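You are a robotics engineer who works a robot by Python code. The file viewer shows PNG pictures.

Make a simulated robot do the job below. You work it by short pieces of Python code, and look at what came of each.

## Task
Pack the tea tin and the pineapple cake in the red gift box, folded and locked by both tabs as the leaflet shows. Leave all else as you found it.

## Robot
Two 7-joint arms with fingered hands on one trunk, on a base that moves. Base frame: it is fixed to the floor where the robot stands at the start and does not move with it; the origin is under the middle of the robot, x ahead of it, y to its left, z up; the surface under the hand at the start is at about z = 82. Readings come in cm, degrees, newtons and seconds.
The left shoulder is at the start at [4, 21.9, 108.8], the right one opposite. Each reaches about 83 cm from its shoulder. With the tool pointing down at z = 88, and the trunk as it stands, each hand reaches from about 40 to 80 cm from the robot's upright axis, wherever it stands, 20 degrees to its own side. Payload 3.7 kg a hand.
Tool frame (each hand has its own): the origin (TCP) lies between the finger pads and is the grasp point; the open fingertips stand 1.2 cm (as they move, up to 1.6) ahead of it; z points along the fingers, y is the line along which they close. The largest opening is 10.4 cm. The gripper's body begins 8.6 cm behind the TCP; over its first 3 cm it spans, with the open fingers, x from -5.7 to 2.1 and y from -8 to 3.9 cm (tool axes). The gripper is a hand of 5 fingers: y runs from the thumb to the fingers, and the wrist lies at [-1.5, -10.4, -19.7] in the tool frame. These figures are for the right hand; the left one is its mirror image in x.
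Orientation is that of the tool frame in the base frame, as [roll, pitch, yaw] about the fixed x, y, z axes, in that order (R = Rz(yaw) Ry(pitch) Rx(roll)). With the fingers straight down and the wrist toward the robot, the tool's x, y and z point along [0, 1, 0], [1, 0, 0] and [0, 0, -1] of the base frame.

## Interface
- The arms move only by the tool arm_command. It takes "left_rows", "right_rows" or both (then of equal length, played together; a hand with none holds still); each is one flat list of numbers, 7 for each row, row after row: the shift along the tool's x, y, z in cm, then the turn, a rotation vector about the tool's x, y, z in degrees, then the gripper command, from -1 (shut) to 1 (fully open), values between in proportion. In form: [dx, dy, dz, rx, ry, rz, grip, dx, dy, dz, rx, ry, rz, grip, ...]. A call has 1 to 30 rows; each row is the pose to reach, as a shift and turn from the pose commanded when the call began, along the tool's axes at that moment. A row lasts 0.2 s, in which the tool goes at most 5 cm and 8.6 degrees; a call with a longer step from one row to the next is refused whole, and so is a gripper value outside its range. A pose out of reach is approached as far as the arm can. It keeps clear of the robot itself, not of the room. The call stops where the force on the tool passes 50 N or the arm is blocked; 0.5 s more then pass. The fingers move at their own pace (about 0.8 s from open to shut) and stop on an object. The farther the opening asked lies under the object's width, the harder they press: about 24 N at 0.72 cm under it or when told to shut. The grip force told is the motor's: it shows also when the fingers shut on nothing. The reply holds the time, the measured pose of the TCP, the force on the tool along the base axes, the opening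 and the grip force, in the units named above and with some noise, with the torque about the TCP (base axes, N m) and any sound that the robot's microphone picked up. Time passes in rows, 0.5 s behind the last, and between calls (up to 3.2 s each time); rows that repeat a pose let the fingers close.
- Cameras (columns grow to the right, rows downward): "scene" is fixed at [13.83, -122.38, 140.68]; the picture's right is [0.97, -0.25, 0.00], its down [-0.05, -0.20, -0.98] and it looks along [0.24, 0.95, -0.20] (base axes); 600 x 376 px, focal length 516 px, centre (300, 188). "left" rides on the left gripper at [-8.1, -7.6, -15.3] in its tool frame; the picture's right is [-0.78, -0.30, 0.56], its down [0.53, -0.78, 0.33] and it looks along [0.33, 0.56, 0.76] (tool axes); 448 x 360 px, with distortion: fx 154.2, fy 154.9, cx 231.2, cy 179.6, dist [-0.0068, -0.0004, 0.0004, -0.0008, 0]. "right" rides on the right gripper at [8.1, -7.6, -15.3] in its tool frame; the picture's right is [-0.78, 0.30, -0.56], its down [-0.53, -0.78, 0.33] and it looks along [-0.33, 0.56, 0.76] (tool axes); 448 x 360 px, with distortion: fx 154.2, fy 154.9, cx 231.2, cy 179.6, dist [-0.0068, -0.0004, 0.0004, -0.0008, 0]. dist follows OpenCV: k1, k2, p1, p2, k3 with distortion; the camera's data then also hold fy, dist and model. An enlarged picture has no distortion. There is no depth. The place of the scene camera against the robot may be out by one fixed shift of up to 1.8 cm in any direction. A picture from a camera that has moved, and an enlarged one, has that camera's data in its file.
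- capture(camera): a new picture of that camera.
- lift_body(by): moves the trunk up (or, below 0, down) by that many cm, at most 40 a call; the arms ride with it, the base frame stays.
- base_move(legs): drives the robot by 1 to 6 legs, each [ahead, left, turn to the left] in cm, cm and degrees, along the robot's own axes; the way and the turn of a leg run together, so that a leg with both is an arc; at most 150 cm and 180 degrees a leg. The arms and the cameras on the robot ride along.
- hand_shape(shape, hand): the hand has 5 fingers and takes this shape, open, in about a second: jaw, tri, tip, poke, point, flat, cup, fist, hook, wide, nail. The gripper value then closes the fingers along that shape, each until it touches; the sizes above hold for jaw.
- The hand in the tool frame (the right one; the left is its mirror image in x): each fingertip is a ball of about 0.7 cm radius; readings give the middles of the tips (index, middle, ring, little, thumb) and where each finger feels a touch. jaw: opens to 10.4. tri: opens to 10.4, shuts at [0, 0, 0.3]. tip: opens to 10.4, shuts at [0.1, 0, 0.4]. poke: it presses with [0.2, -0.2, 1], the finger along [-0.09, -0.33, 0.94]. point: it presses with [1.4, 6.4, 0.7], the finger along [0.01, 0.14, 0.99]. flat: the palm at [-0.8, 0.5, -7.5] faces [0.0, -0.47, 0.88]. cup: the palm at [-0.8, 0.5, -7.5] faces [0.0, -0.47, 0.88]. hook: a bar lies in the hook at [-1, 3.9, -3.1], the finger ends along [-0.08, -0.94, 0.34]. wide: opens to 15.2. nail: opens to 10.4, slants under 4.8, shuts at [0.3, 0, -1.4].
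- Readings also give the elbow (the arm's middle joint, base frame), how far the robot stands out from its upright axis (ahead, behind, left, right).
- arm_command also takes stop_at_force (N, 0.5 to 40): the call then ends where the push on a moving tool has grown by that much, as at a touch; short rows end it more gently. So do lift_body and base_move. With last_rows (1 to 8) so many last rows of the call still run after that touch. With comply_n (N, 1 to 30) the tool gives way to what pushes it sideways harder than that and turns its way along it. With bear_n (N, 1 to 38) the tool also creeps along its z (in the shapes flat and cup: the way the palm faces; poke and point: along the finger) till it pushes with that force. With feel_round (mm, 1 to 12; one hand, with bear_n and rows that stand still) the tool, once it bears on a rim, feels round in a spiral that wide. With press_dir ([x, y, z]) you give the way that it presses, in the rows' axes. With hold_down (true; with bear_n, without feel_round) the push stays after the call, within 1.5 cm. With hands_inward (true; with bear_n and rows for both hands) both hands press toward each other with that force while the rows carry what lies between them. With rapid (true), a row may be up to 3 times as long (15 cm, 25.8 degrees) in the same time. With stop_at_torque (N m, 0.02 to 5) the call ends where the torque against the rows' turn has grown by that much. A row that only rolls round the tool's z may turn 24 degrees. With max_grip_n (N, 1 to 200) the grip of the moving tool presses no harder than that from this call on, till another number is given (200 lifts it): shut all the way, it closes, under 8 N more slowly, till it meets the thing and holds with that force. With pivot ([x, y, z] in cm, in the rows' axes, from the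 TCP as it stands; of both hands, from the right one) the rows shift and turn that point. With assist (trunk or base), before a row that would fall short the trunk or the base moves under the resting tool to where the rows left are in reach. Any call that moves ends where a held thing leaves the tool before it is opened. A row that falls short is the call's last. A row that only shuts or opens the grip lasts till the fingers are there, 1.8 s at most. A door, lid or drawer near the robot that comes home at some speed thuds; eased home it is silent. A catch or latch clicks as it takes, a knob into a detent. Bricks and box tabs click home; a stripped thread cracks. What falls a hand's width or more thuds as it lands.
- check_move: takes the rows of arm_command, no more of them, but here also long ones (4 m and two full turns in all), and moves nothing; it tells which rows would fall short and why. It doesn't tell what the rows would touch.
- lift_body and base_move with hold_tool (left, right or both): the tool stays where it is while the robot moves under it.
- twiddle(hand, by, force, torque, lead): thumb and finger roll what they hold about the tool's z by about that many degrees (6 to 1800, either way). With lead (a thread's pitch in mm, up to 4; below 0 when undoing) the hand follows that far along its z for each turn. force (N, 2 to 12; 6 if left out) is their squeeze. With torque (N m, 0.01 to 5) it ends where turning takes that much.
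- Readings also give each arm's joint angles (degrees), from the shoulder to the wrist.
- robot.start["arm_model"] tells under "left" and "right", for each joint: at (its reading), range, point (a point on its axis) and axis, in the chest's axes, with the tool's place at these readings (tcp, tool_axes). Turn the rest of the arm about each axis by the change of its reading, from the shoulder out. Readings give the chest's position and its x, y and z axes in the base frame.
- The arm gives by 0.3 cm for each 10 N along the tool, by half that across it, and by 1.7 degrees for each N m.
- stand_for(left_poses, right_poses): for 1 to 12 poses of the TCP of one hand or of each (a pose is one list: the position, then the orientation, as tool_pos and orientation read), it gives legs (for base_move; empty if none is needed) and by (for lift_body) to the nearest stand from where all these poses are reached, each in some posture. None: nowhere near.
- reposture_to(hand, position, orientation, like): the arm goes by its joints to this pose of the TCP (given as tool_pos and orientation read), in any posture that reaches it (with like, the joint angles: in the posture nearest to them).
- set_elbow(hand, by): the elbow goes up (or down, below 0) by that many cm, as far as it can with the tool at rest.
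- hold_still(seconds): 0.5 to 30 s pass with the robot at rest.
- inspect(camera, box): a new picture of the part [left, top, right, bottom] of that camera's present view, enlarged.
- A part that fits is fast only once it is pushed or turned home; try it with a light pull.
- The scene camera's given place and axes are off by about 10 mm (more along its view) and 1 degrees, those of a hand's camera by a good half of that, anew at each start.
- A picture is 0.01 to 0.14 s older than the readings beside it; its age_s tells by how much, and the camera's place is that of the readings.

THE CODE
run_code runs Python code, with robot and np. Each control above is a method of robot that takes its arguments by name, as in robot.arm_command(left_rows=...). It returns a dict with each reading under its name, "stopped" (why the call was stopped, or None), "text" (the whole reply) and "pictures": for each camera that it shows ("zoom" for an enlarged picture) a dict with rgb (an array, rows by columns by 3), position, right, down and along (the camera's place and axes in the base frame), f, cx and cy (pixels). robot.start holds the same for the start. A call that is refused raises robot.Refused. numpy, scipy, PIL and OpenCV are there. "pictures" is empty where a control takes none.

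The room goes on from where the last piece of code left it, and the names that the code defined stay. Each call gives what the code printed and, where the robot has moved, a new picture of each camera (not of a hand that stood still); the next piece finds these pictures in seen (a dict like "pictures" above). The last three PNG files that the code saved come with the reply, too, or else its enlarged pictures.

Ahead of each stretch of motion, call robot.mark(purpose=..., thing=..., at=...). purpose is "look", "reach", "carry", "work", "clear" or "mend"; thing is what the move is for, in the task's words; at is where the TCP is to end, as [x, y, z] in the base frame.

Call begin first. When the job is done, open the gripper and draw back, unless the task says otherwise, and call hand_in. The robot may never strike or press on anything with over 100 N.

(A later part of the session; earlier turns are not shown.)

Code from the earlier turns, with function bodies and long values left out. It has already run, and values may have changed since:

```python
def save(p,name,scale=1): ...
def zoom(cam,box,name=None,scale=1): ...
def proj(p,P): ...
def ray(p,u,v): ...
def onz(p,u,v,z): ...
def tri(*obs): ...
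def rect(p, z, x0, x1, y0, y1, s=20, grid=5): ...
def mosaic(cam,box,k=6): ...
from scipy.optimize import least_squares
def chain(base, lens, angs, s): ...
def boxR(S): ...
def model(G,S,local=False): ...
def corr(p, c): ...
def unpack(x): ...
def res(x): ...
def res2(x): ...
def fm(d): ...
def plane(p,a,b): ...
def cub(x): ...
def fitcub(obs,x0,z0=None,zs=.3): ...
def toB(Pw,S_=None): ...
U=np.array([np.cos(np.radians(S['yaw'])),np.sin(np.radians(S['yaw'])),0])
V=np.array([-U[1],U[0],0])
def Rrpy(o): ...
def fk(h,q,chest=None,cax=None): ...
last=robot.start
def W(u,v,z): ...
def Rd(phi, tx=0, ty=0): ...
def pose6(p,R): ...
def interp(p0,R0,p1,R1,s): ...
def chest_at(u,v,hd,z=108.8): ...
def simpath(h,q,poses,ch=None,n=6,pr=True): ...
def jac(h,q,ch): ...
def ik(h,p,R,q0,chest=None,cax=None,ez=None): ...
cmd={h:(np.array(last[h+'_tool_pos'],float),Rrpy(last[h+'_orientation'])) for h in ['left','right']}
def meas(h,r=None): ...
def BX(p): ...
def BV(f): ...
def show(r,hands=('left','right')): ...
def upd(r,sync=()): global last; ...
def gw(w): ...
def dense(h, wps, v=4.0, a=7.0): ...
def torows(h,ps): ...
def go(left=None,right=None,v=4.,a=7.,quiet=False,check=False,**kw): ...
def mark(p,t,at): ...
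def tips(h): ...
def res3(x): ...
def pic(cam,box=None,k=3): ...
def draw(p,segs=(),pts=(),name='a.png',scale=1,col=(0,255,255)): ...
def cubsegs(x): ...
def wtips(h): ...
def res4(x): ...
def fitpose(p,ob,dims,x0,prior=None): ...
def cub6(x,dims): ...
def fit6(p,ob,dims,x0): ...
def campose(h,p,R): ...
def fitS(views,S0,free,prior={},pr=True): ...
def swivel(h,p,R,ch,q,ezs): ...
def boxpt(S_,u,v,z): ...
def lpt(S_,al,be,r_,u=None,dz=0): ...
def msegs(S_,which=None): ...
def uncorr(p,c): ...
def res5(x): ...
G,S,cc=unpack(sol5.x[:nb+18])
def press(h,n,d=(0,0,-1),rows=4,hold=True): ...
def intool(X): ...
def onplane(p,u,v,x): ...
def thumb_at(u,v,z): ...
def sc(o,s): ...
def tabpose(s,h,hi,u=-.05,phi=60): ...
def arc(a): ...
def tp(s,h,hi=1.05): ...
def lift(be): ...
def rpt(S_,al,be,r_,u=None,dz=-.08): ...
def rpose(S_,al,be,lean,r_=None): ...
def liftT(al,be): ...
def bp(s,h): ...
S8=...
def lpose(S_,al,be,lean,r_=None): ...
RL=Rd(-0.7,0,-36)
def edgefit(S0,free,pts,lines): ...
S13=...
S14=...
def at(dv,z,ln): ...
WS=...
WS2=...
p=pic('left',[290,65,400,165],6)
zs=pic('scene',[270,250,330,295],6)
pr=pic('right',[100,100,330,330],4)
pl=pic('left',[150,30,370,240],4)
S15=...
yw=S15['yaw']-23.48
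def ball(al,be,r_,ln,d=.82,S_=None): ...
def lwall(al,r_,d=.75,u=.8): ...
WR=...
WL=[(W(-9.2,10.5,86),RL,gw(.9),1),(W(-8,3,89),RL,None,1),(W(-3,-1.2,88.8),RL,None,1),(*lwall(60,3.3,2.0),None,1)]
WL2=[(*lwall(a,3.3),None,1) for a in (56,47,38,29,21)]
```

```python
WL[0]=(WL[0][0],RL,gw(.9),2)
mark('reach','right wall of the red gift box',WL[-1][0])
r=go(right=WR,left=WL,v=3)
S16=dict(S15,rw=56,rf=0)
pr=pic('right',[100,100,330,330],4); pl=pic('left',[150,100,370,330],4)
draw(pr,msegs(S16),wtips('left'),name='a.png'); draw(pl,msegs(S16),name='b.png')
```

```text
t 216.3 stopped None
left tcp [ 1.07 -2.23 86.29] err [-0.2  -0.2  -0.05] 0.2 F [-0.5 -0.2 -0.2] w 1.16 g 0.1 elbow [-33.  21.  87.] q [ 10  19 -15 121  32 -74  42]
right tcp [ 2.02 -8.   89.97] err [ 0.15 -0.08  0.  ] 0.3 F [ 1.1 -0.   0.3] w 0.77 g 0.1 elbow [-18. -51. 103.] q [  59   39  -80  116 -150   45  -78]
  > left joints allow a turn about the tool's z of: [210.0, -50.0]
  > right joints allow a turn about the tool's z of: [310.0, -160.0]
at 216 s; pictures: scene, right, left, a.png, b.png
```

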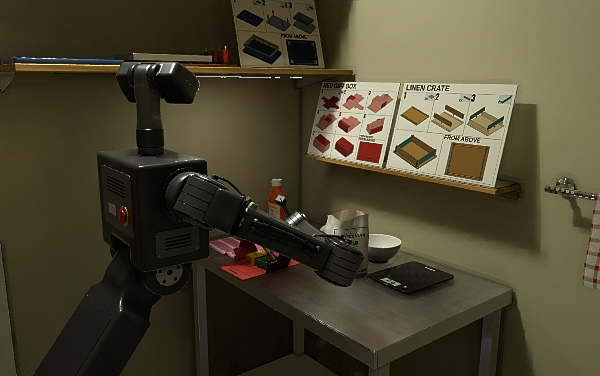

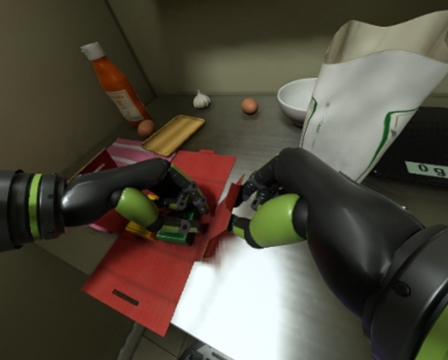

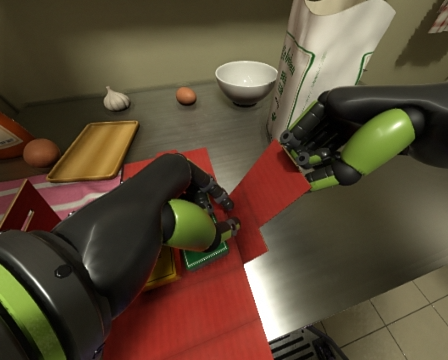

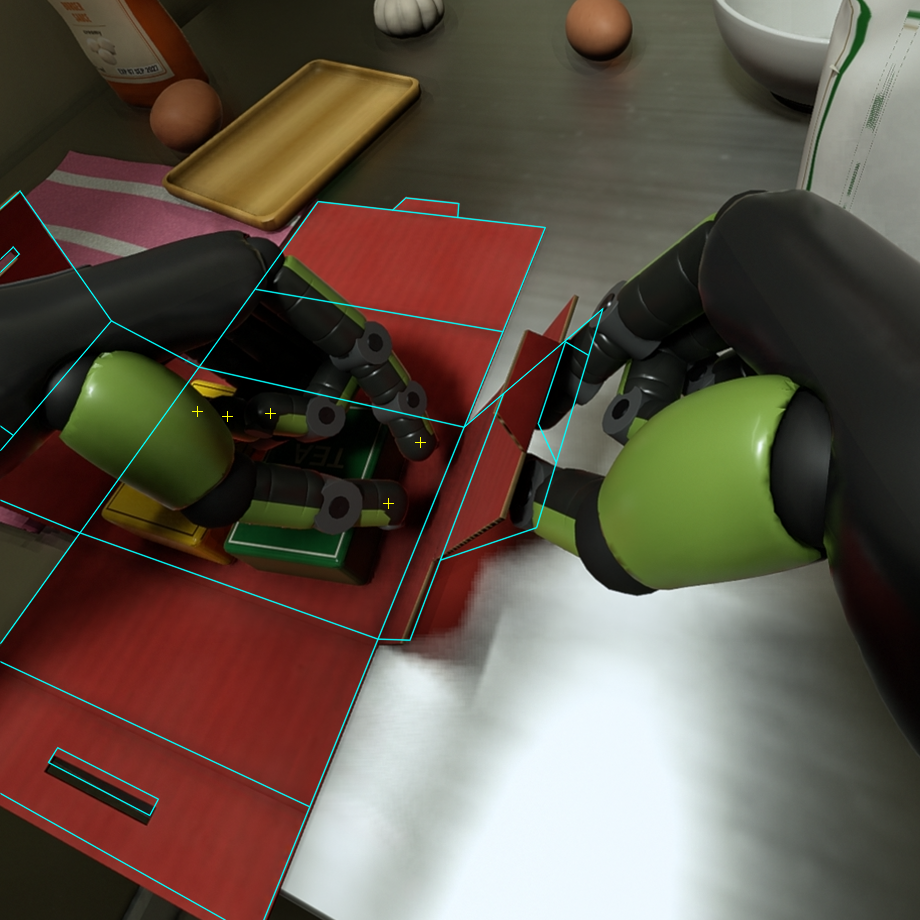

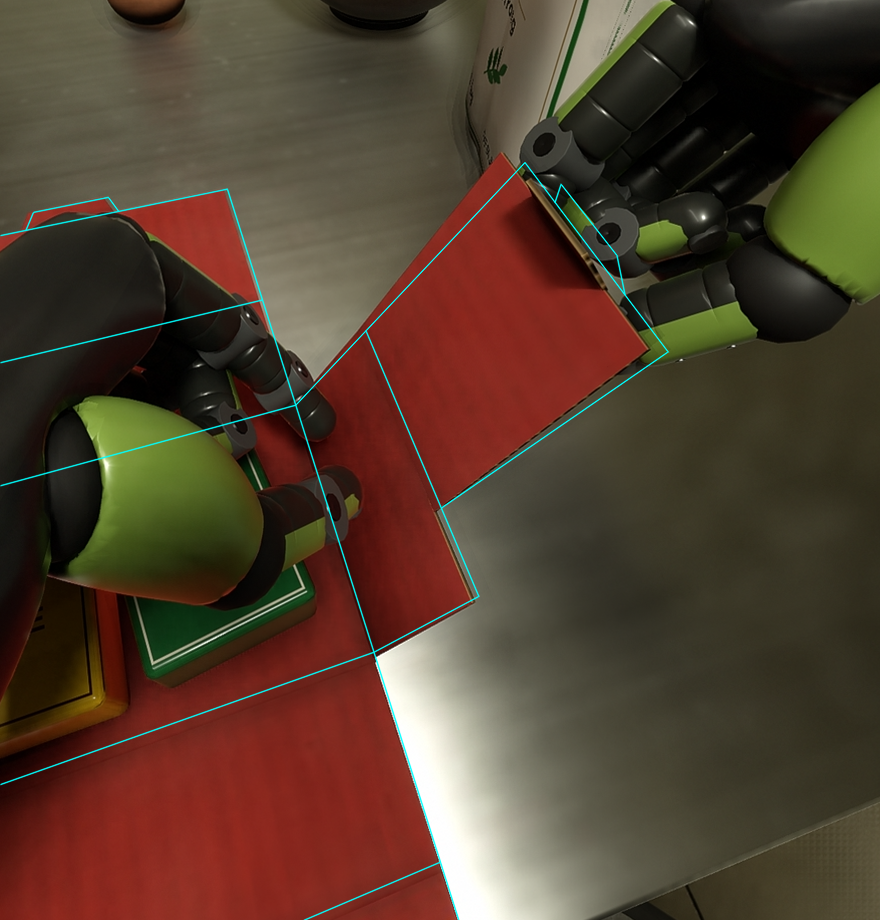

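```python
WL2=[(*lwall(a,r_),None,1) for a,r_ in ((60,4.1),(50,3.9),(40,3.6),(30,3.35),(20,3.15),(14,3.1))]
for w in WL2: print(BX(w[0]).round(1),end=' ')
mark('work','right flap of the red gift box',WL2[-1][0])
r=go(left=WL2,v=1.5)
S16=dict(S15,rw=14,rf=75)
pr=pic('right',[100,100,330,330],4); pl=pic('left',[150,100,370,330],4)
draw(pr,msegs(S16),wtips('left'),name='a.png'); draw(pl,msegs(S16),name='b.png')
```

```text
[ 1.3 -3.5 86.4] [ 1.3 -4.  85.9] [ 1.3 -4.4 85.4] [ 1.3 -4.6 84.8] [ 1.4 -4.8 84.3] [ 1.4 -4.9 84. ] t 218.0 stopped None
left tcp [ 1.17 -4.75 84.52] err [-0.19  0.19  0.57] 1.4 F [-2.1  1.5 12.4] w 1.04 g 0.2 elbow [-33.  19.  86.] q [ 10  16 -19 118  26 -71  43]
  > left_touch: [-, -, [3.35, 2.25, -2.99], [4.78, 1.4, -3.96], [0.59, -1.39, 1.06]]
  > left joints allow a turn about the tool's z of: [210.0, -60.0]
at 219 s; pictures: scene, left, a.png, b.png
```

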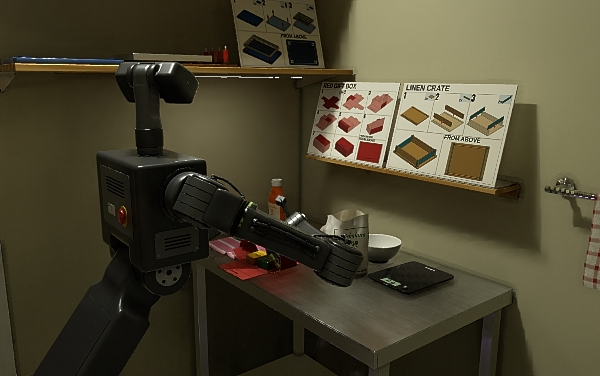

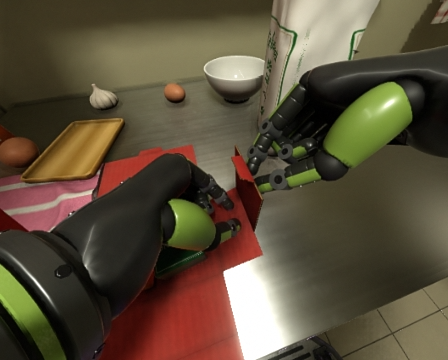

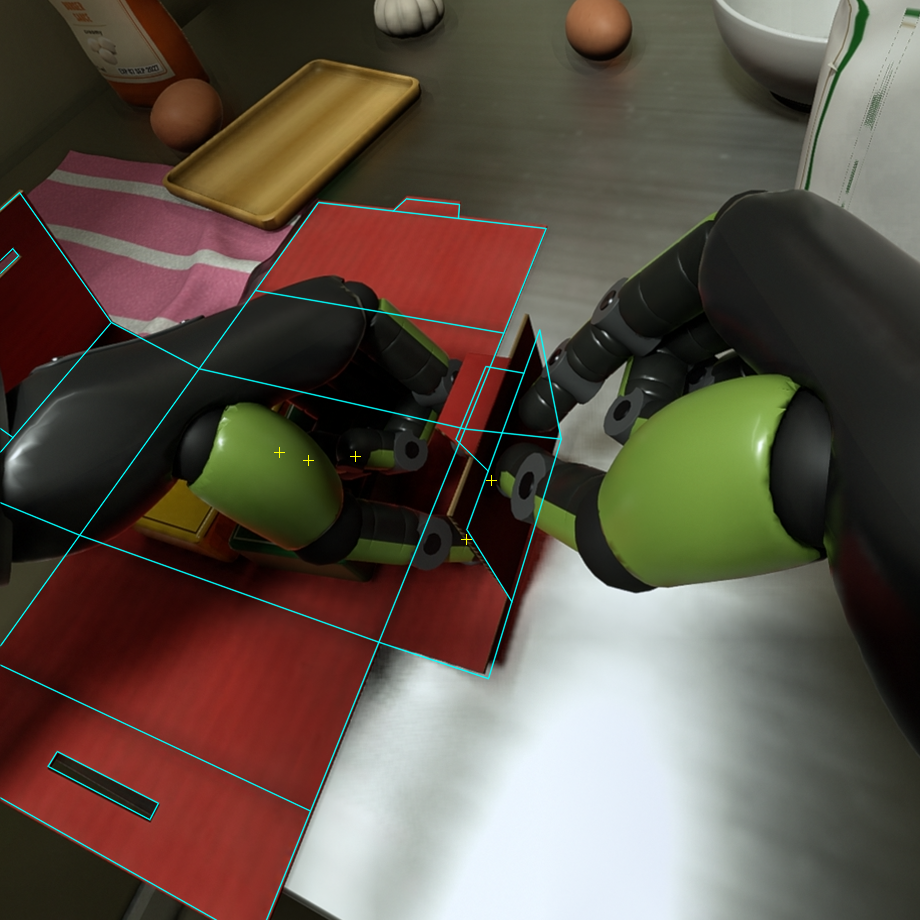

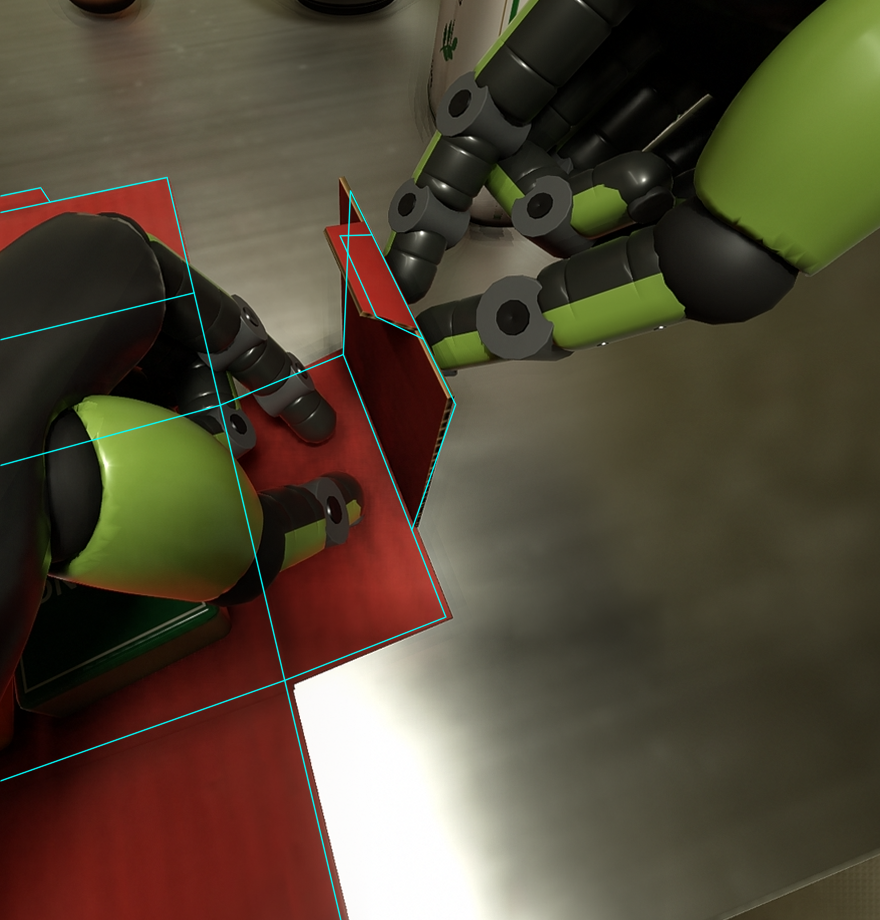

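```python
rL=5.0; offL=np.array([-.02,0,.35])
gL=lpose(S15,S15['lw'],S15['lf'],36); print(BX(gL[0]))
RL=gL[1]
WL=[(*lwall(30,3.3),None,1),(W(1.3,-3.2,86.8),RL,None,1),(W(1.3,-1.5,90),RL,None,1),(W(1.2,2,94.5),RL,gw(3),1),(W(1.1,8,96.3),RL,gw(8.2),1),(W(1.1,13.5,95.8),RL,gw(8.2),1),(gL[0]+V*1.3+[0,0,1.6],RL,gw(8),1),(gL[0],RL,gw(7.2),2)]
Rr=Rd(yw,0,34)
WR=[(*cmd['right'],None,1),(W(1.9,-9.2,90.1),Rd(yw,0,42),None,2),(W(1.9,-10.6,90.4),Rd(yw,0,38),None,1),(W(1.9,-10.9,90.6),Rr,gw(7.4),4)]
mark('reach','left flap of the red gift box',gL[0])
r=go(left=WL,right=WR,v=3.2)
S17=dict(S15,rw=33,rf=36)
pr=pic('right',[60,100,330,330],4); pl=pic('left',[150,100,400,330],4)
draw(pr,msegs(S17),wtips('left'),name='a.png'); draw(pl,msegs(S17),wtips('left'),name='b.png')
```

```text
[ 1.16741721 14.66526916 90.30555097]
t 221.8 stopped None
left tcp [ 1.15 14.71 90.25] err [-0.02  0.04 -0.06] 0.4 F [ 0.2 -0.5 -0.3] w 7.3 g 0.1 elbow [-35.  28.  90.] q [  8  31  12 116  60 -81  25]
right tcp [  1.99 -10.87  90.58] err [ 0.09  0.03 -0.02] 0.2 F [-0.3 -0.3  0. ] w 7.42 g 0.0 elbow [-17. -51. 106.] q [  66   41  -82  119 -144   55  -83]
  > left joints allow a turn about the tool's z of: [190.0, -140.0]
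  > right joints allow a turn about the tool's z of: [310.0, -150.0]
at 222 s; pictures: scene, right, left, a.png, b.png
```

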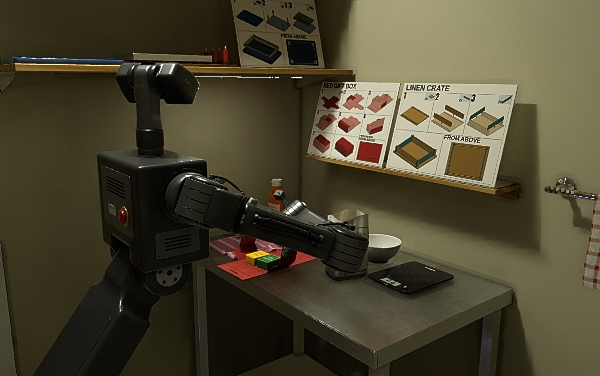

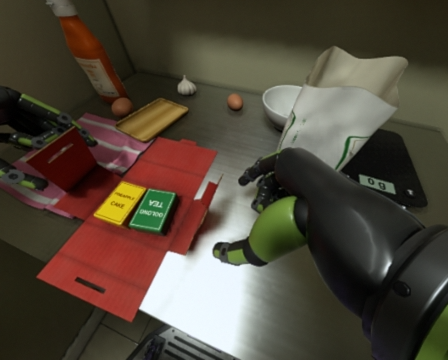

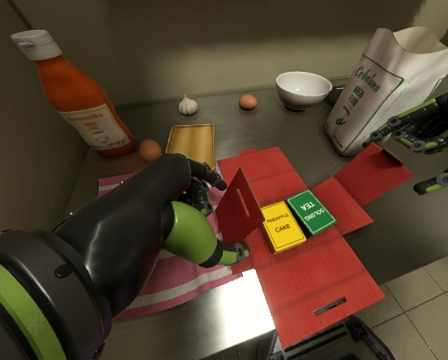

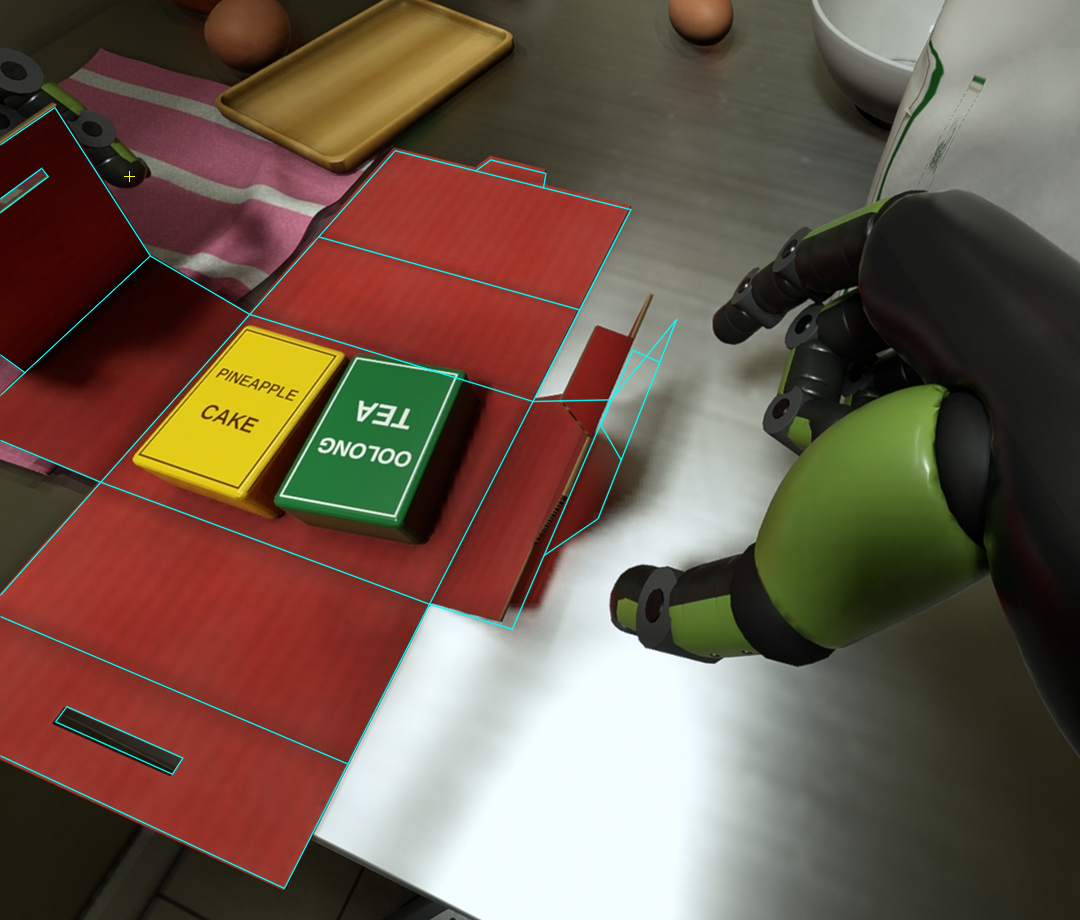

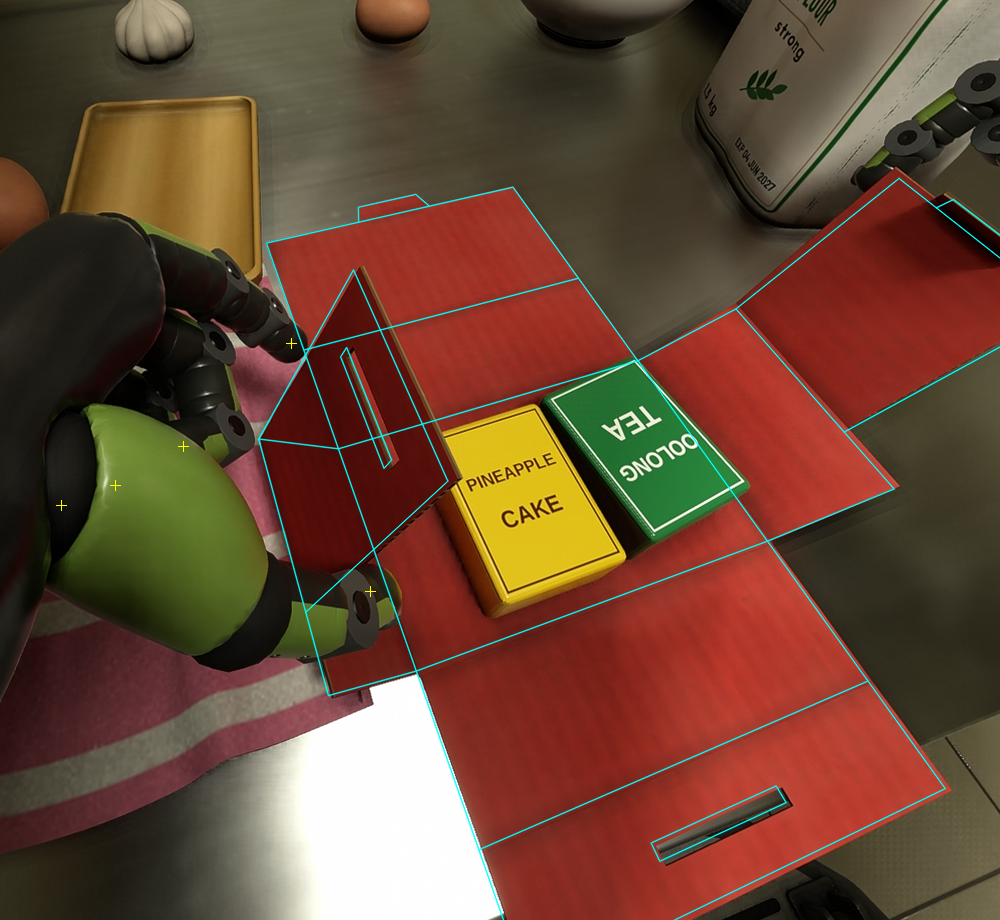

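```python
def spt(S_,kind,r_,u,dz=0):
    # point on a side panel: kind L,R flap; LW,RW wall; RT tab. dz 0 = inner face, -.16 = outer face
    sg=1 if kind[0]=='L' else -1; h=G['hl'] if sg>0 else G['hr']; a=[S_['lw'],S_['lf']] if sg>0 else [S_['rw'],S_['rf'],S_['rt']]
    lens,angs={'':([h],a[:2]),'W':([],a[:1]),'T':([h,G['lr']],a)}[kind[1:]]
    o,z=chain(G['b'],lens,angs,r_); A=np.radians(sum(angs))
    return boxpt(S_,u,sg*(o-dz*np.sin(A)),z+dz*np.cos(A))
def gfit(S0,free,obs,prior={},pr=True):
    # obs: (picture, point spec or corner name, (col,row), sigma)
    def P(S_,M,k): return M[k] if isinstance(k,str) else (k(S_) if callable(k) else spt(S_,*k))
    def f(x):
        S_=dict(S0); S_.update(zip(free,x)); M=model(G,S_); r=[]
        for p,k,q,sg in obs: r+=list((proj(p,P(S_,M,k))[0]-np.array(q))/sg)
        for k,(m,s) in prior.items(): r.append((S_[k]-m)/s)
        return r
    s=least_squares(f,[S0[k] for k in free],loss='soft_l1'); S_=dict(S0); S_.update(zip(free,s.x))
    if pr: print(' '.join('%s=%.2f'%(k,S_[k]) for k in free),'| centre',BX([S_['x'],S_['y'],S_['z']]).round(2),'turn %.1f'%(S_['yaw']-23.48),np.round(s.fun,1).tolist())
    return S_
zl=pic('left',[190,155,290,285],6); save(zl,'a.png',1.4)
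zr=pic('right',[155,160,255,275],6); save(zr,'b.png',1.4)
zq=pic('left',[300,130,430,240],6); save(zq,'c.png',1.3)
```

```text
at 222 s; pictures: a.png, b.png, c.png
```

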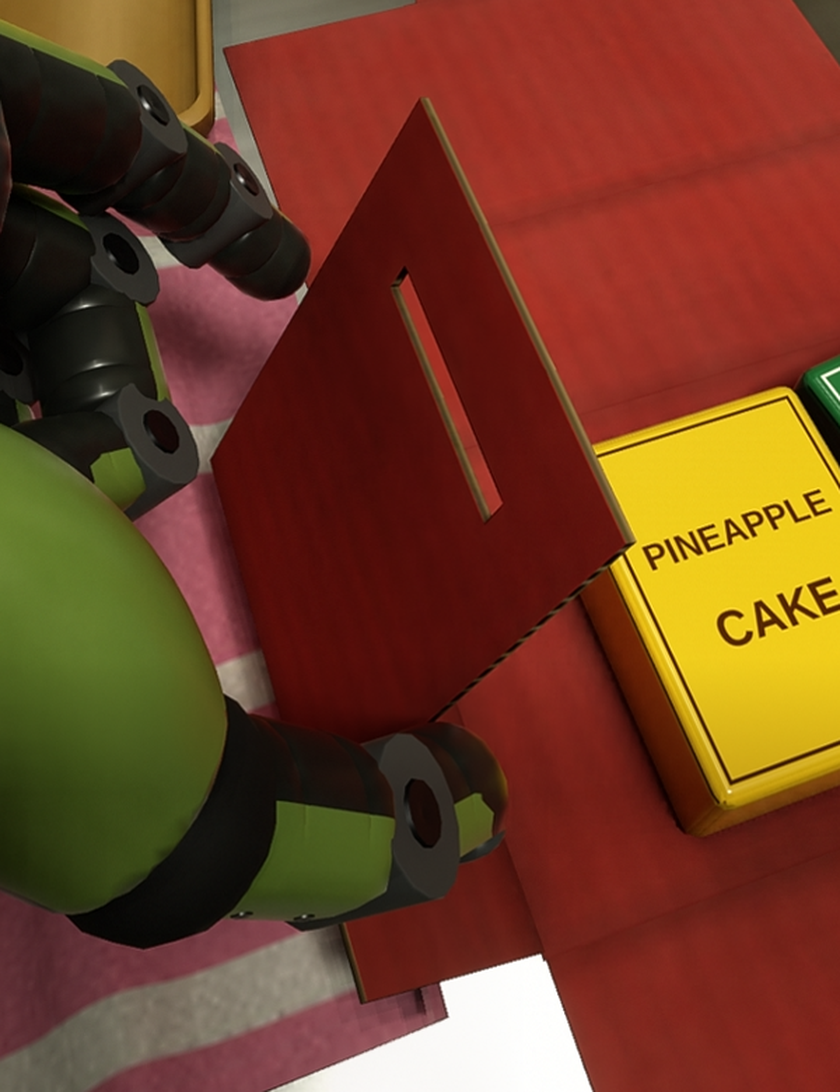

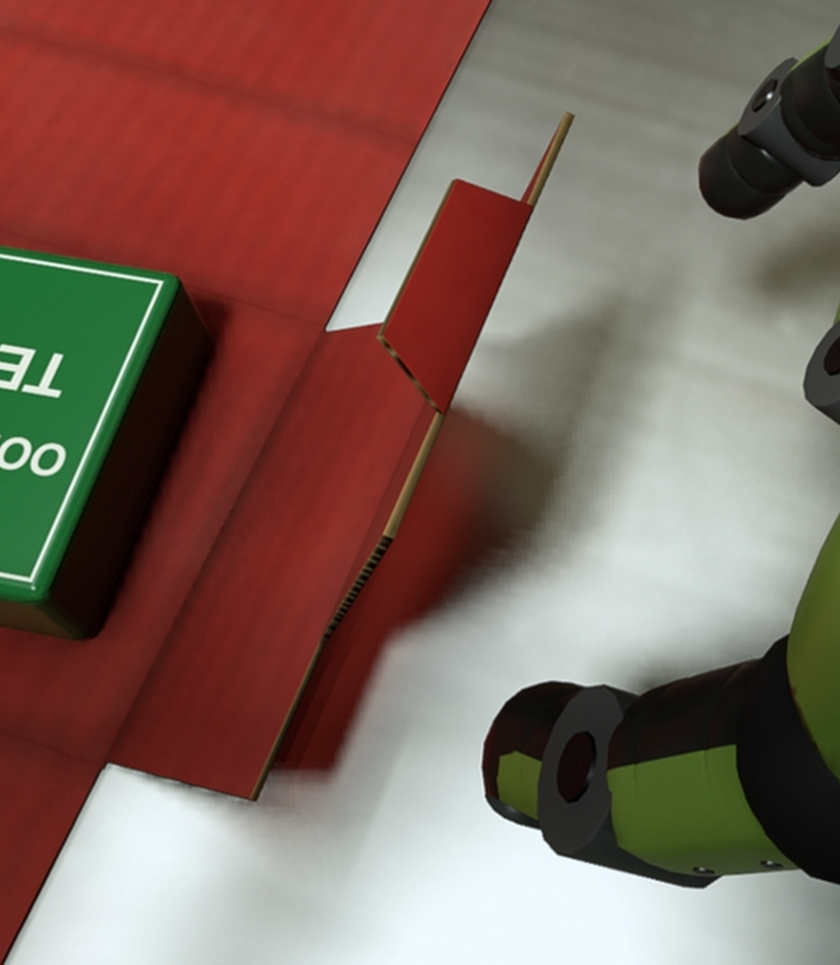

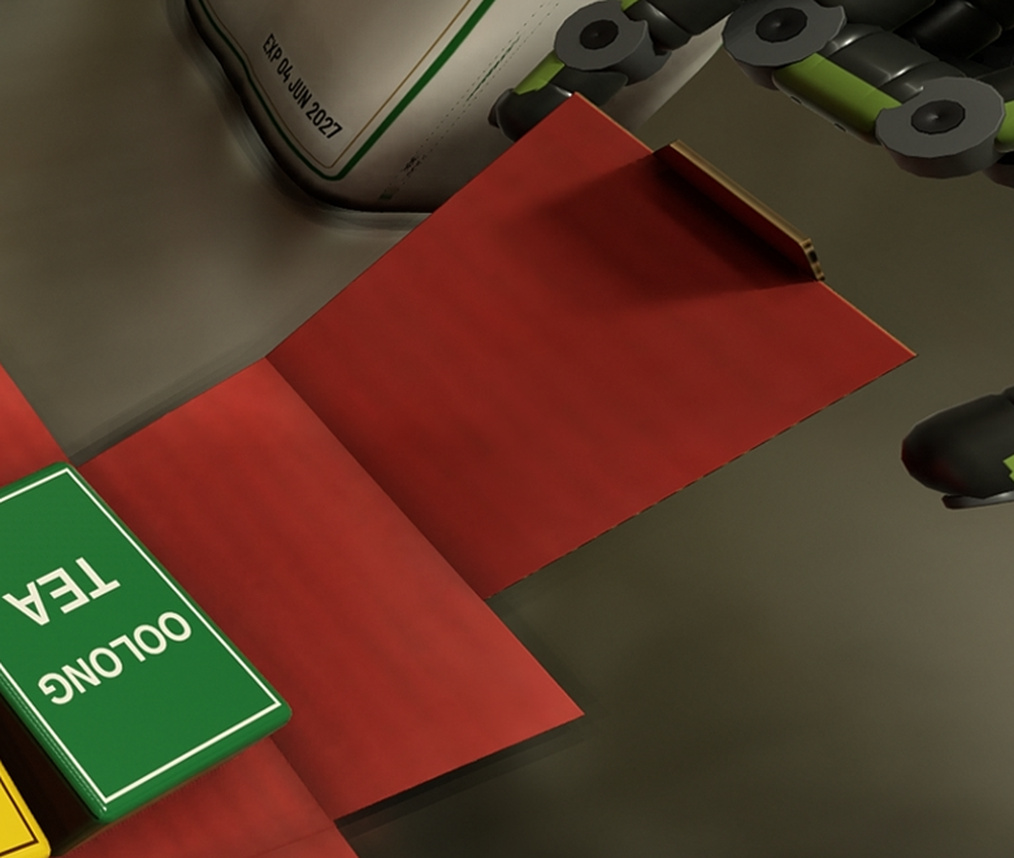

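```python
a_,n_=G['a'],G['n']; uF=-a_+n_; uB=a_; um=n_/2
def O(p,k,q,s=1.4,sg=1.5): return (p,k,(np.array(q)+.5)/s,sg)
oL=[O(zl,('L',G['ll'],uB,-.16),(421,99)),O(zl,('L',G['ll'],uF,-.16),(628,546)),O(zl,('L',G['ls0'],um+G['lsw'],-.16),(391,289)),O(zl,('L',G['ls1'],um+G['lsw'],-.16),(406,266)),O(zl,('L',G['ls0'],um-G['lsw'],-.16),(484,523)),O(zl,('L',G['ls1'],um-G['lsw'],-.16),(502,509)),O(zl,('L',0,uB,-.16),(211,461)),O(zl,('LW',G['hl'],-a_,-.08),(363,1003)),O(zl,'FFL',(542,954)),O(zl,'LidL',(223,48),sg=3)]
oR=[O(zr,('R',G['lr'],uB,-.08),(570,113)),O(zr,('R',G['lr'],uF,-.08),(387,537)),O(zr,('R',0,uF,-.08),(325,640),sg=3),O(zr,('RW',G['hr'],-a_,-.08),(254,799)),O(zr,'FFR',(107,764)),O(zr,'FBR',(327,331)),O(zr,('RT',G['tl'],um+G['rtt'],-.16),(457,180)),O(zr,('RT',G['tl'],um-G['rtt'],-.16),(384,336))]
oQ=[O(zq,k,q,1.3) for k,q in (('RFB',(574,94)),('RFF',(913,355)),('RWB',(265,357)),('RWN',(485,599)),('RWF',(584,714)),('FFR',(334,819)),('RTtB',(669,146)),('RTtF',(803,245)))]
SL=gfit(S17,['x','y','yaw','lw','lf'],oL)
SR=gfit(S17,['x','y','yaw','rw','rf','rt'],oR)
SQ=gfit(S17,['x','y','yaw','rw','rf','rt'],oQ)
S17=gfit(S17,['x','y','yaw','lw','lf','rw','rf','rt'],oL+oR+oQ)
def offs(h,S_,kind):
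    # fingertip balls in the flap's own coordinates: r, u, distance from the mid-plane (+ = inner side)
    o=spt(S_,kind,0,0,-.08); er=spt(S_,kind,1,0,-.08)-o; eu=spt(S_,kind,0,1,-.08)-o; en=spt(S_,kind,0,0,.92)-o
    T=np.array(wtips(h))[[0,4]]-o
    return np.c_[T@er,T@eu-um,T@en].round(2)
print(offs('left',SL,'L'),offs('left',S17,'L'))
for S_ in (SR,SQ,S17): print(BX(spt(S_,'R',6.3,um,-.08)).round(2))
```

```text
Traceback (most recent call last):
  File "code120", line 6, in <module>
    SL=gfit(S17,['x','y','yaw','lw','lf'],oL)
  File "code119", line 16, in gfit
    if pr: print(' '.join('%s=%.2f'%(k,S_[k]) for k in free),'| centre',BX([S_['x'],S_['y'],S_['z']]).round(2),'turn %.1f'%(S_['yaw']-23.48),np.round(s.fun,1).tolist())
                                                                        ~~^^^^^^^^^^^^^^^^^^^^^^^^^^^
  File "code15", line 5, in BX
    def BX(p): p=np.asarray(p,float); return np.array([(p-O)@U,(p-O)@V,p[2]])
                                                        ~^~
TypeError: unsupported operand type(s) for -: 'float' and 'function'
at 222 s; pictures: none, as the robot has not moved
```

```python
ob=O
import re
O=rpt(S13,S13['rw'],S13['rf'],6.4)-U*1.95807842+V*13.38643265; O[2]=0
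print(O, S['x'] if isinstance(S,dict) else None, S['y'] if isinstance(S,dict) else None, BX([S8['x'],S8['y'],0]))
SL=gfit(S17,['x','y','yaw','lw','lf'],oL)
SR=gfit(S17,['x','y','yaw','rw','rf','rt'],oR)
SQ=gfit(S17,['x','y','yaw','rw','rf','rt'],oQ)
S17=gfit(S17,['x','y','yaw','lw','lf','rw','rf','rt'],oL+oR+oQ)
def offs(h,S_,kind):
    # fingertip balls in the flap's own coordinates: r, u, distance from the mid-plane (+ = inner side)
    o=spt(S_,kind,0,0,-.08); er=spt(S_,kind,1,0,-.08)-o; eu=spt(S_,kind,0,1,-.08)-o; en=spt(S_,kind,0,0,.92)-o
    T=np.array(wtips(h))[[0,4]]-o
    return np.c_[T@er,T@eu-um,T@en].round(2)
print(offs('left',SL,'L'),offs('left',S17,'L'))
for S_ in (SR,SQ,S17): print(BX(spt(S_,'R',6.3,um,-.08)).round(2))
```

```text
[42.92398841 31.87246011  0.        ] 43.13460584719146 31.578488748005274 [-0.60180744  4.228123    0.        ]
x=40.96 y=36.71 yaw=25.29 lw=45.98 lf=66.65 | centre [ 0.12  5.22 82.2 ] turn 1.8 [0.3, 1.1, -0.7, 1.4, 0.3, -1.6, -0.5, -0.2, 0.6, -0.4, 0.1, -2.3, -1.1, -0.2, 0.3, 0.8, 0.2, 0.0, 0.5, 0.8]
x=41.16 y=36.78 yaw=25.19 rw=41.53 rf=31.77 rt=65.16 | centre [ 0.33  5.21 82.2 ] turn 1.7 [0.2, 2.4, 0.3, 0.3, -0.2, 0.9, -0.0, 0.3, 0.6, -1.6, -1.0, 2.5, 0.3, -0.9, -0.7, -1.2]
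x=41.00 y=36.62 yaw=25.95 rw=39.55 rf=33.31 rt=63.84 | centre [ 0.12  5.12 82.2 ] turn 2.5 [0.4, 0.5, 0.5, 0.5, 0.3, 0.9, -0.9, 0.6, 0.1, -1.0, 0.3, 0.2, 0.1, -0.8, -1.9, -1.1]
x=41.04 y=36.69 yaw=25.56 lw=44.91 lf=67.93 rw=41.92 rf=31.42 rt=62.91 | centre [ 0.19  5.17 82.2 ] turn 2.1 [-0.0, 1.8, -0.4, 0.7, 0.1, -1.2, -0.7, 0.2, 0.8, -0.7, 0.3, -2.6, -1.8, 0.2, 0.6, 0.1, 1.9, -1.7, 0.2, 0.6, -1.1, 3.1, 0.1, 2.3, -0.4, 1.9, 0.1, 2.8, 0.9, 1.5, -1.7, 4.2, 0.2, -0.0, -0.3, 0.3, -0.1, -1.6, 0.6, -0.3, -0.4, -0.2, -1.9, 0.4, -1.0, -0.7, -1.6, 0.4, -0.1, -3.1, -1.9, -2.9]
[[ 4.62  4.34 -0.07]
 [ 4.76 -4.   -0.29]] [[ 4.69  4.31 -0.08]
 [ 4.81 -4.03 -0.34]]
[ 1.94 -7.8  91.36]
[ 1.91 -8.02 91.22]
[ 1.88 -7.81 91.38]
at 222 s; pictures: none, as the robot has not moved
```

```python
def nrm(S_,kind): return spt(S_,kind,0,0,1)-spt(S_,kind,0,0,0)
def alo(S_,kind): return spt(S_,kind,1,0,0)-spt(S_,kind,0,0,0)
tl_=cmd['left'][0]+nrm(SL,'L')*.12+alo(SL,'L')*.3-U*.15
rR=6.3; offR=np.array([0,0,.34]); SRg=dict(SR)
Rr=Rd(1.8,0,30)
tr_=spt(SR,'R',6.3,um,-.12)-Rr@offR
cmd['right']=(cmd['right'][0]+(meas('right')[0]-cmd['right'][0])*.6,cmd['right'][1])
mark('reach','right flap of the red gift box',tr_)
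r=go(left=[(tl_,RL,gw(6.85),3)],right=[(tr_,Rr,gw(6.95),3),(tr_,Rr,None,1)])
zl=pic('left',[190,155,290,285],6); draw(zl,msegs(SL),wtips('left'),'a.png',1.4)
zr=pic('right',[190,160,290,275],6); draw(zr,msegs(SR),wtips('right'),'b.png',1.4)
print(offs('left',SL,'L'),offs('right',SR,'R'))
```

```text
t 223.7 stopped None
left tcp [ 1.05 14.43 90.43] err [ 0.03 -0.01 -0.11] 0.4 F [-0.3 -0.3 -0.2] w 6.67 g 0.1 elbow [-35.  28.  90.] q [  8  31  11 117  59 -81  26]
right tcp [ 2.03 -7.89 91.68] err [0.08 0.12 0.04] 0.1 F [-0.2 -0.1 -0.3] w 7.2 g 0.1 elbow [-14. -48. 106.] q [  69   33  -83  117 -144   64  -82]
  > left joints allow a turn about the tool's z of: [190.0, -140.0]
  > right joints allow a turn about the tool's z of: [300.0, -50.0]
[[ 5.04  4.08  0.06]
 [ 5.03 -4.11 -0.11]] [[ 6.23  4.29  0.1 ]
 [ 6.28 -4.2   0.04]]
at 224 s; pictures: scene, right, left, a.png, b.png
```

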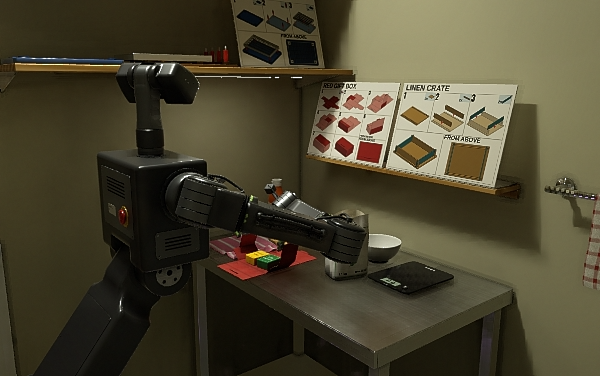

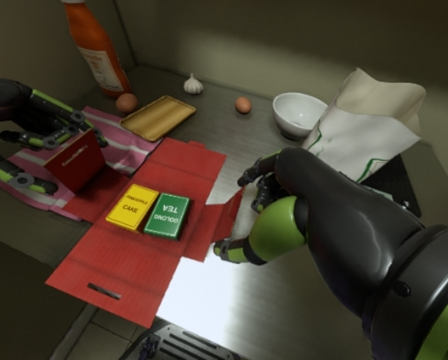

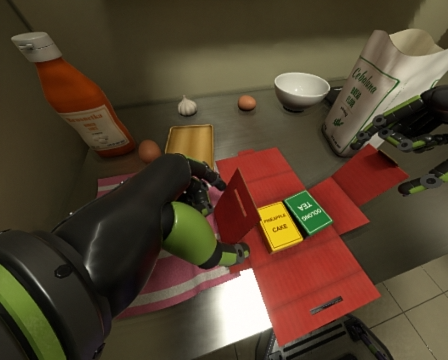

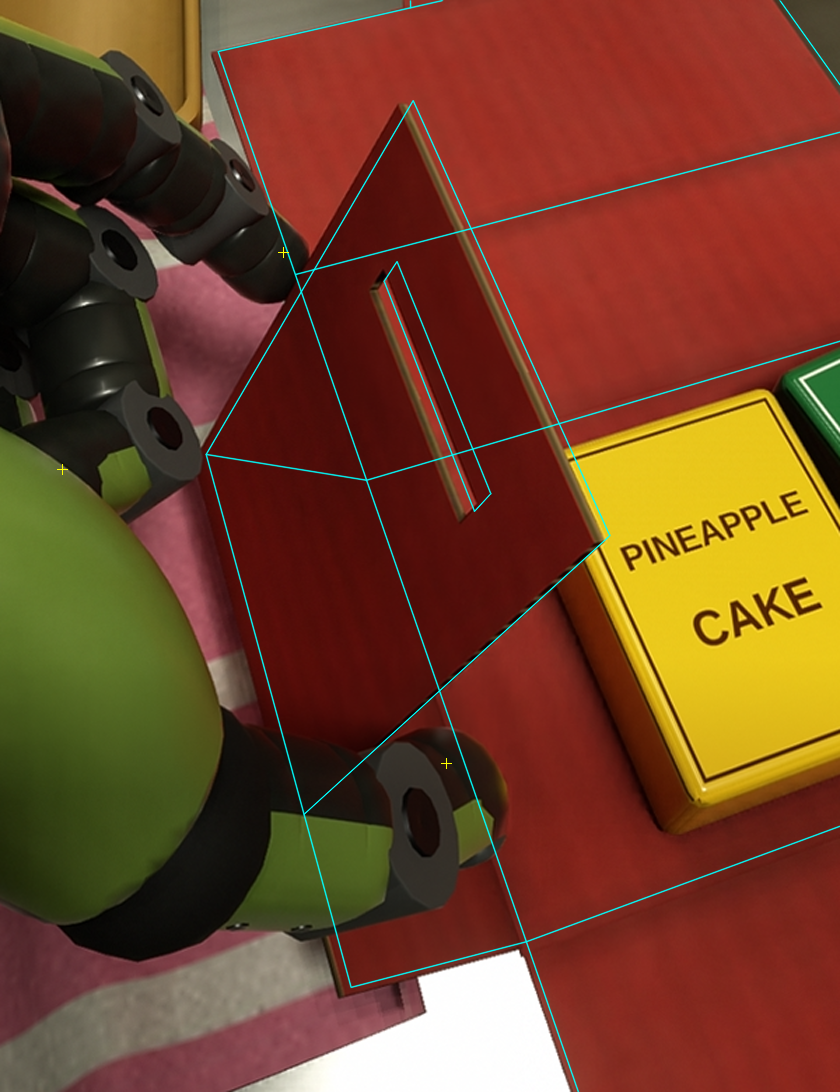

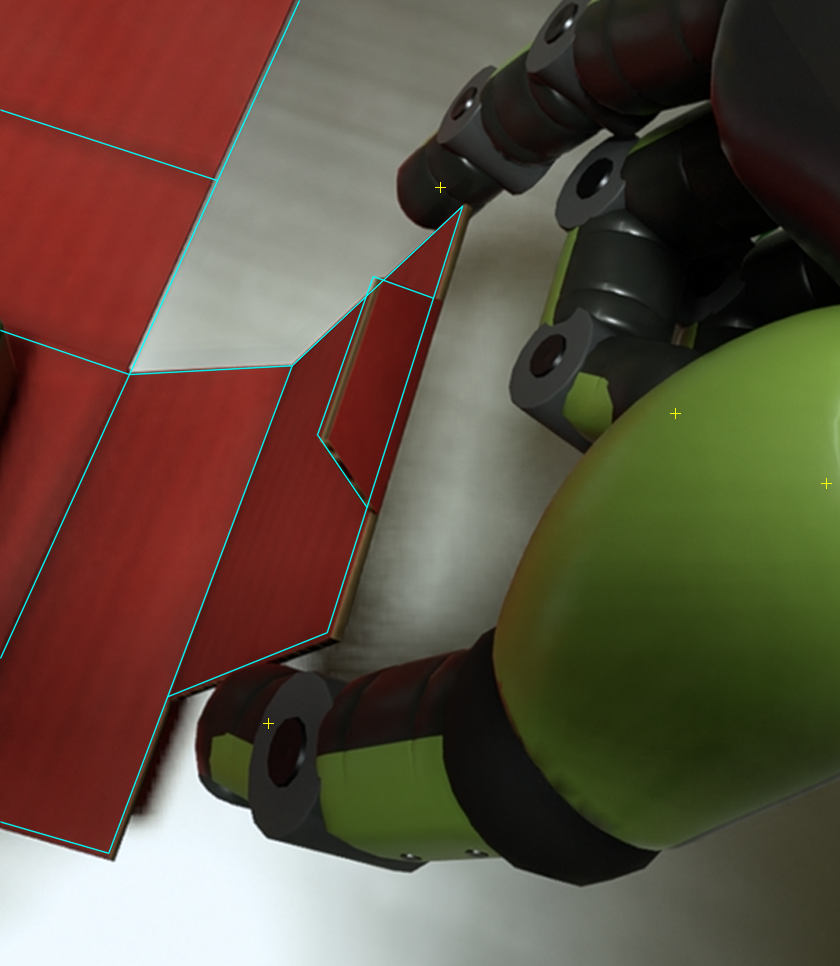

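```python
oL=[ob(zl,('L',G['ll'],uB,-.16),(401,103)),ob(zl,('L',G['ll'],uF,-.16),(600,545)),ob(zl,('L',G['ls0'],um+G['lsw'],-.16),(370,289)),ob(zl,('L',G['ls1'],um+G['lsw'],-.16),(385,266)),ob(zl,('L',G['ls0'],um-G['lsw'],-.16),(461,521)),ob(zl,('L',G['ls1'],um-G['lsw'],-.16),(477,508)),ob(zl,('L',0,uB,-.16),(201,461)),ob(zl,('LW',G['hl'],-a_,-.08),(341,997)),ob(zl,'FFL',(520,950)),ob(zl,'LidL',(212,52),sg=3)]
oR=[ob(zr,('R',G['lr'],uB,-.08),(467,206)),ob(zr,('R',G['lr'],uF,-.08),(333,636)),ob(zr,'RWB',(292,365)),ob(zr,'RWN',(170,697),sg=3),ob(zr,('RW',G['hr'],-a_,-.08),(112,857)),ob(zr,'FBR',(131,372)),ob(zr,('RT',G['tl'],um+G['rtt'],-.16),(380,277)),ob(zr,('RT',G['tl'],um-G['rtt'],-.16),(329,440))]
SL=gfit(SL,['x','y','yaw','lw','lf'],oL); SR=gfit(SR,['x','y','yaw','rw','rf','rt'],oR)
def offs2(h,S_,kind,p,qs,s=1.4):
    o=spt(S_,kind,0,0,-.08); er=alo(S_,kind); eu=spt(S_,kind,0,1,-.08)-o; en=nrm(S_,kind); T=[]
    for t,q in zip(np.array(wtips(h))[[0,4]],qs):
        d=ray(p,*(np.array(q)/s)); d=d[1] if isinstance(d,tuple) else d; d=np.array(d)/np.linalg.norm(d); c=np.array(p['position'])
        T.append(c+d*((t-c)@d)-o)
    T=np.array(T); return np.c_[T@er,T@eu-um,T@en].round(2)
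print(offs('left',SL,'L'),offs('right',SR,'R'))
print(offs2('left',SL,'L',zl,[(266,259),(447,790)]),offs2('right',SR,'R',zr,[(441,187),(258,735)]))
```

```text
x=40.80 y=36.79 yaw=25.27 lw=46.71 lf=66.20 | centre [2.00e-02 5.36e+00 8.22e+01] turn 1.8 [0.1, 0.8, -1.5, 0.6, 0.8, -1.0, -0.2, 0.5, 0.2, -0.4, 0.3, -2.7, -3.6, -0.5, 0.6, 0.6, 0.1, 0.2, 0.4, 0.7]
x=41.14 y=36.75 yaw=25.23 rw=41.62 rf=31.72 rt=64.91 | centre [ 0.31  5.18 82.2 ] turn 1.8 [0.2, 1.4, 0.2, 0.3, 0.1, 0.6, -0.5, 0.2, 0.2, -0.4, -0.7, 1.5, 1.0, -0.8, -1.0, -2.4]
[[ 5.04  4.18  0.14]
 [ 5.03 -4.01 -0.02]] [[ 6.22  4.31  0.11]
 [ 6.27 -4.18  0.05]]
[[ 4.89  4.18 -0.12]
 [ 4.93 -4.29 -0.09]] [[ 6.22  4.33  0.12]
 [ 6.22 -4.33  0.13]]
at 224 s; pictures: none, as the robot has not moved
```

```python
tr_=tr_-nrm(SR,'R')*.15
mark('work','side flaps of the red gift box',tr_)
go(right=[(tr_,Rr,None,2)],quiet=True)
r=go(left=[(tl_,RL,-1,1)],right=[(tr_,Rr,-1,1)],max_grip_n=5)
print(last['left_fingertips'][0],last['left_fingertips'][4],last['right_fingertips'][0],last['right_fingertips'][4])
zl=pic('left',[190,155,290,285],6); draw(zl,msegs(SL),wtips('left'),'a.png',1.4)
zr=pic('right',[190,160,290,275],6); draw(zr,msegs(SR),wtips('right'),'b.png',1.4)
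print(offs('left',SL,'L'),offs('right',SR,'R'))
```

```text
t 225.7 stopped stopped in row 1 (left hand): the held thing left the tool; the commanded pose is now the measured one
left tcp [ 1.04 14.43 90.43] err [0. 0. 0.] 0.0 F [-0.1 -0.8  0.2] w 4.55 g 4.6 elbow [-35.  28.  90.] q [  8  31  12 117  59 -81  26]
right tcp [ 1.94 -8.18 91.57] err [0. 0. 0.] 0.0 F [ 1.  -0.9  0.9] w 6.24 g 5.1 elbow [-14. -48. 107.] q [  69   34  -83  117 -143   63  -82]
  > left_mean force: [0.27, 0.18, -0.07]
  > left_touch: [[-0.17, 3.01, 1.11], -, -, -, [-0.41, -3.52, 1.18]]
  > right_mean force: [0.33, -0.01, 0.12]
  > right_touch: [[0.21, 3.01, 0.52], -, -, -, [-0.01, -3.27, 0.3]]
  > left joints allow a turn about the tool's z of: [190.0, -140.0]
  > right joints allow a turn about the tool's z of: [300.0, -50.0]
  > stopped in row 1 (left hand): the held thing left the tool; the commanded pose is now the measured one
[0.01, 2.79, 0.37] [-0.05, -3.25, 0.26] [-0.03, 3.62, 0.33] [-0.01, -3.87, 0.3]
[[ 4.98  2.88  0.08]
 [ 5.07 -3.16 -0.02]] [[ 6.27  3.62 -0.24]
 [ 6.32 -3.87 -0.23]]
at 228 s; pictures: scene, right, left, a.png, b.png
```

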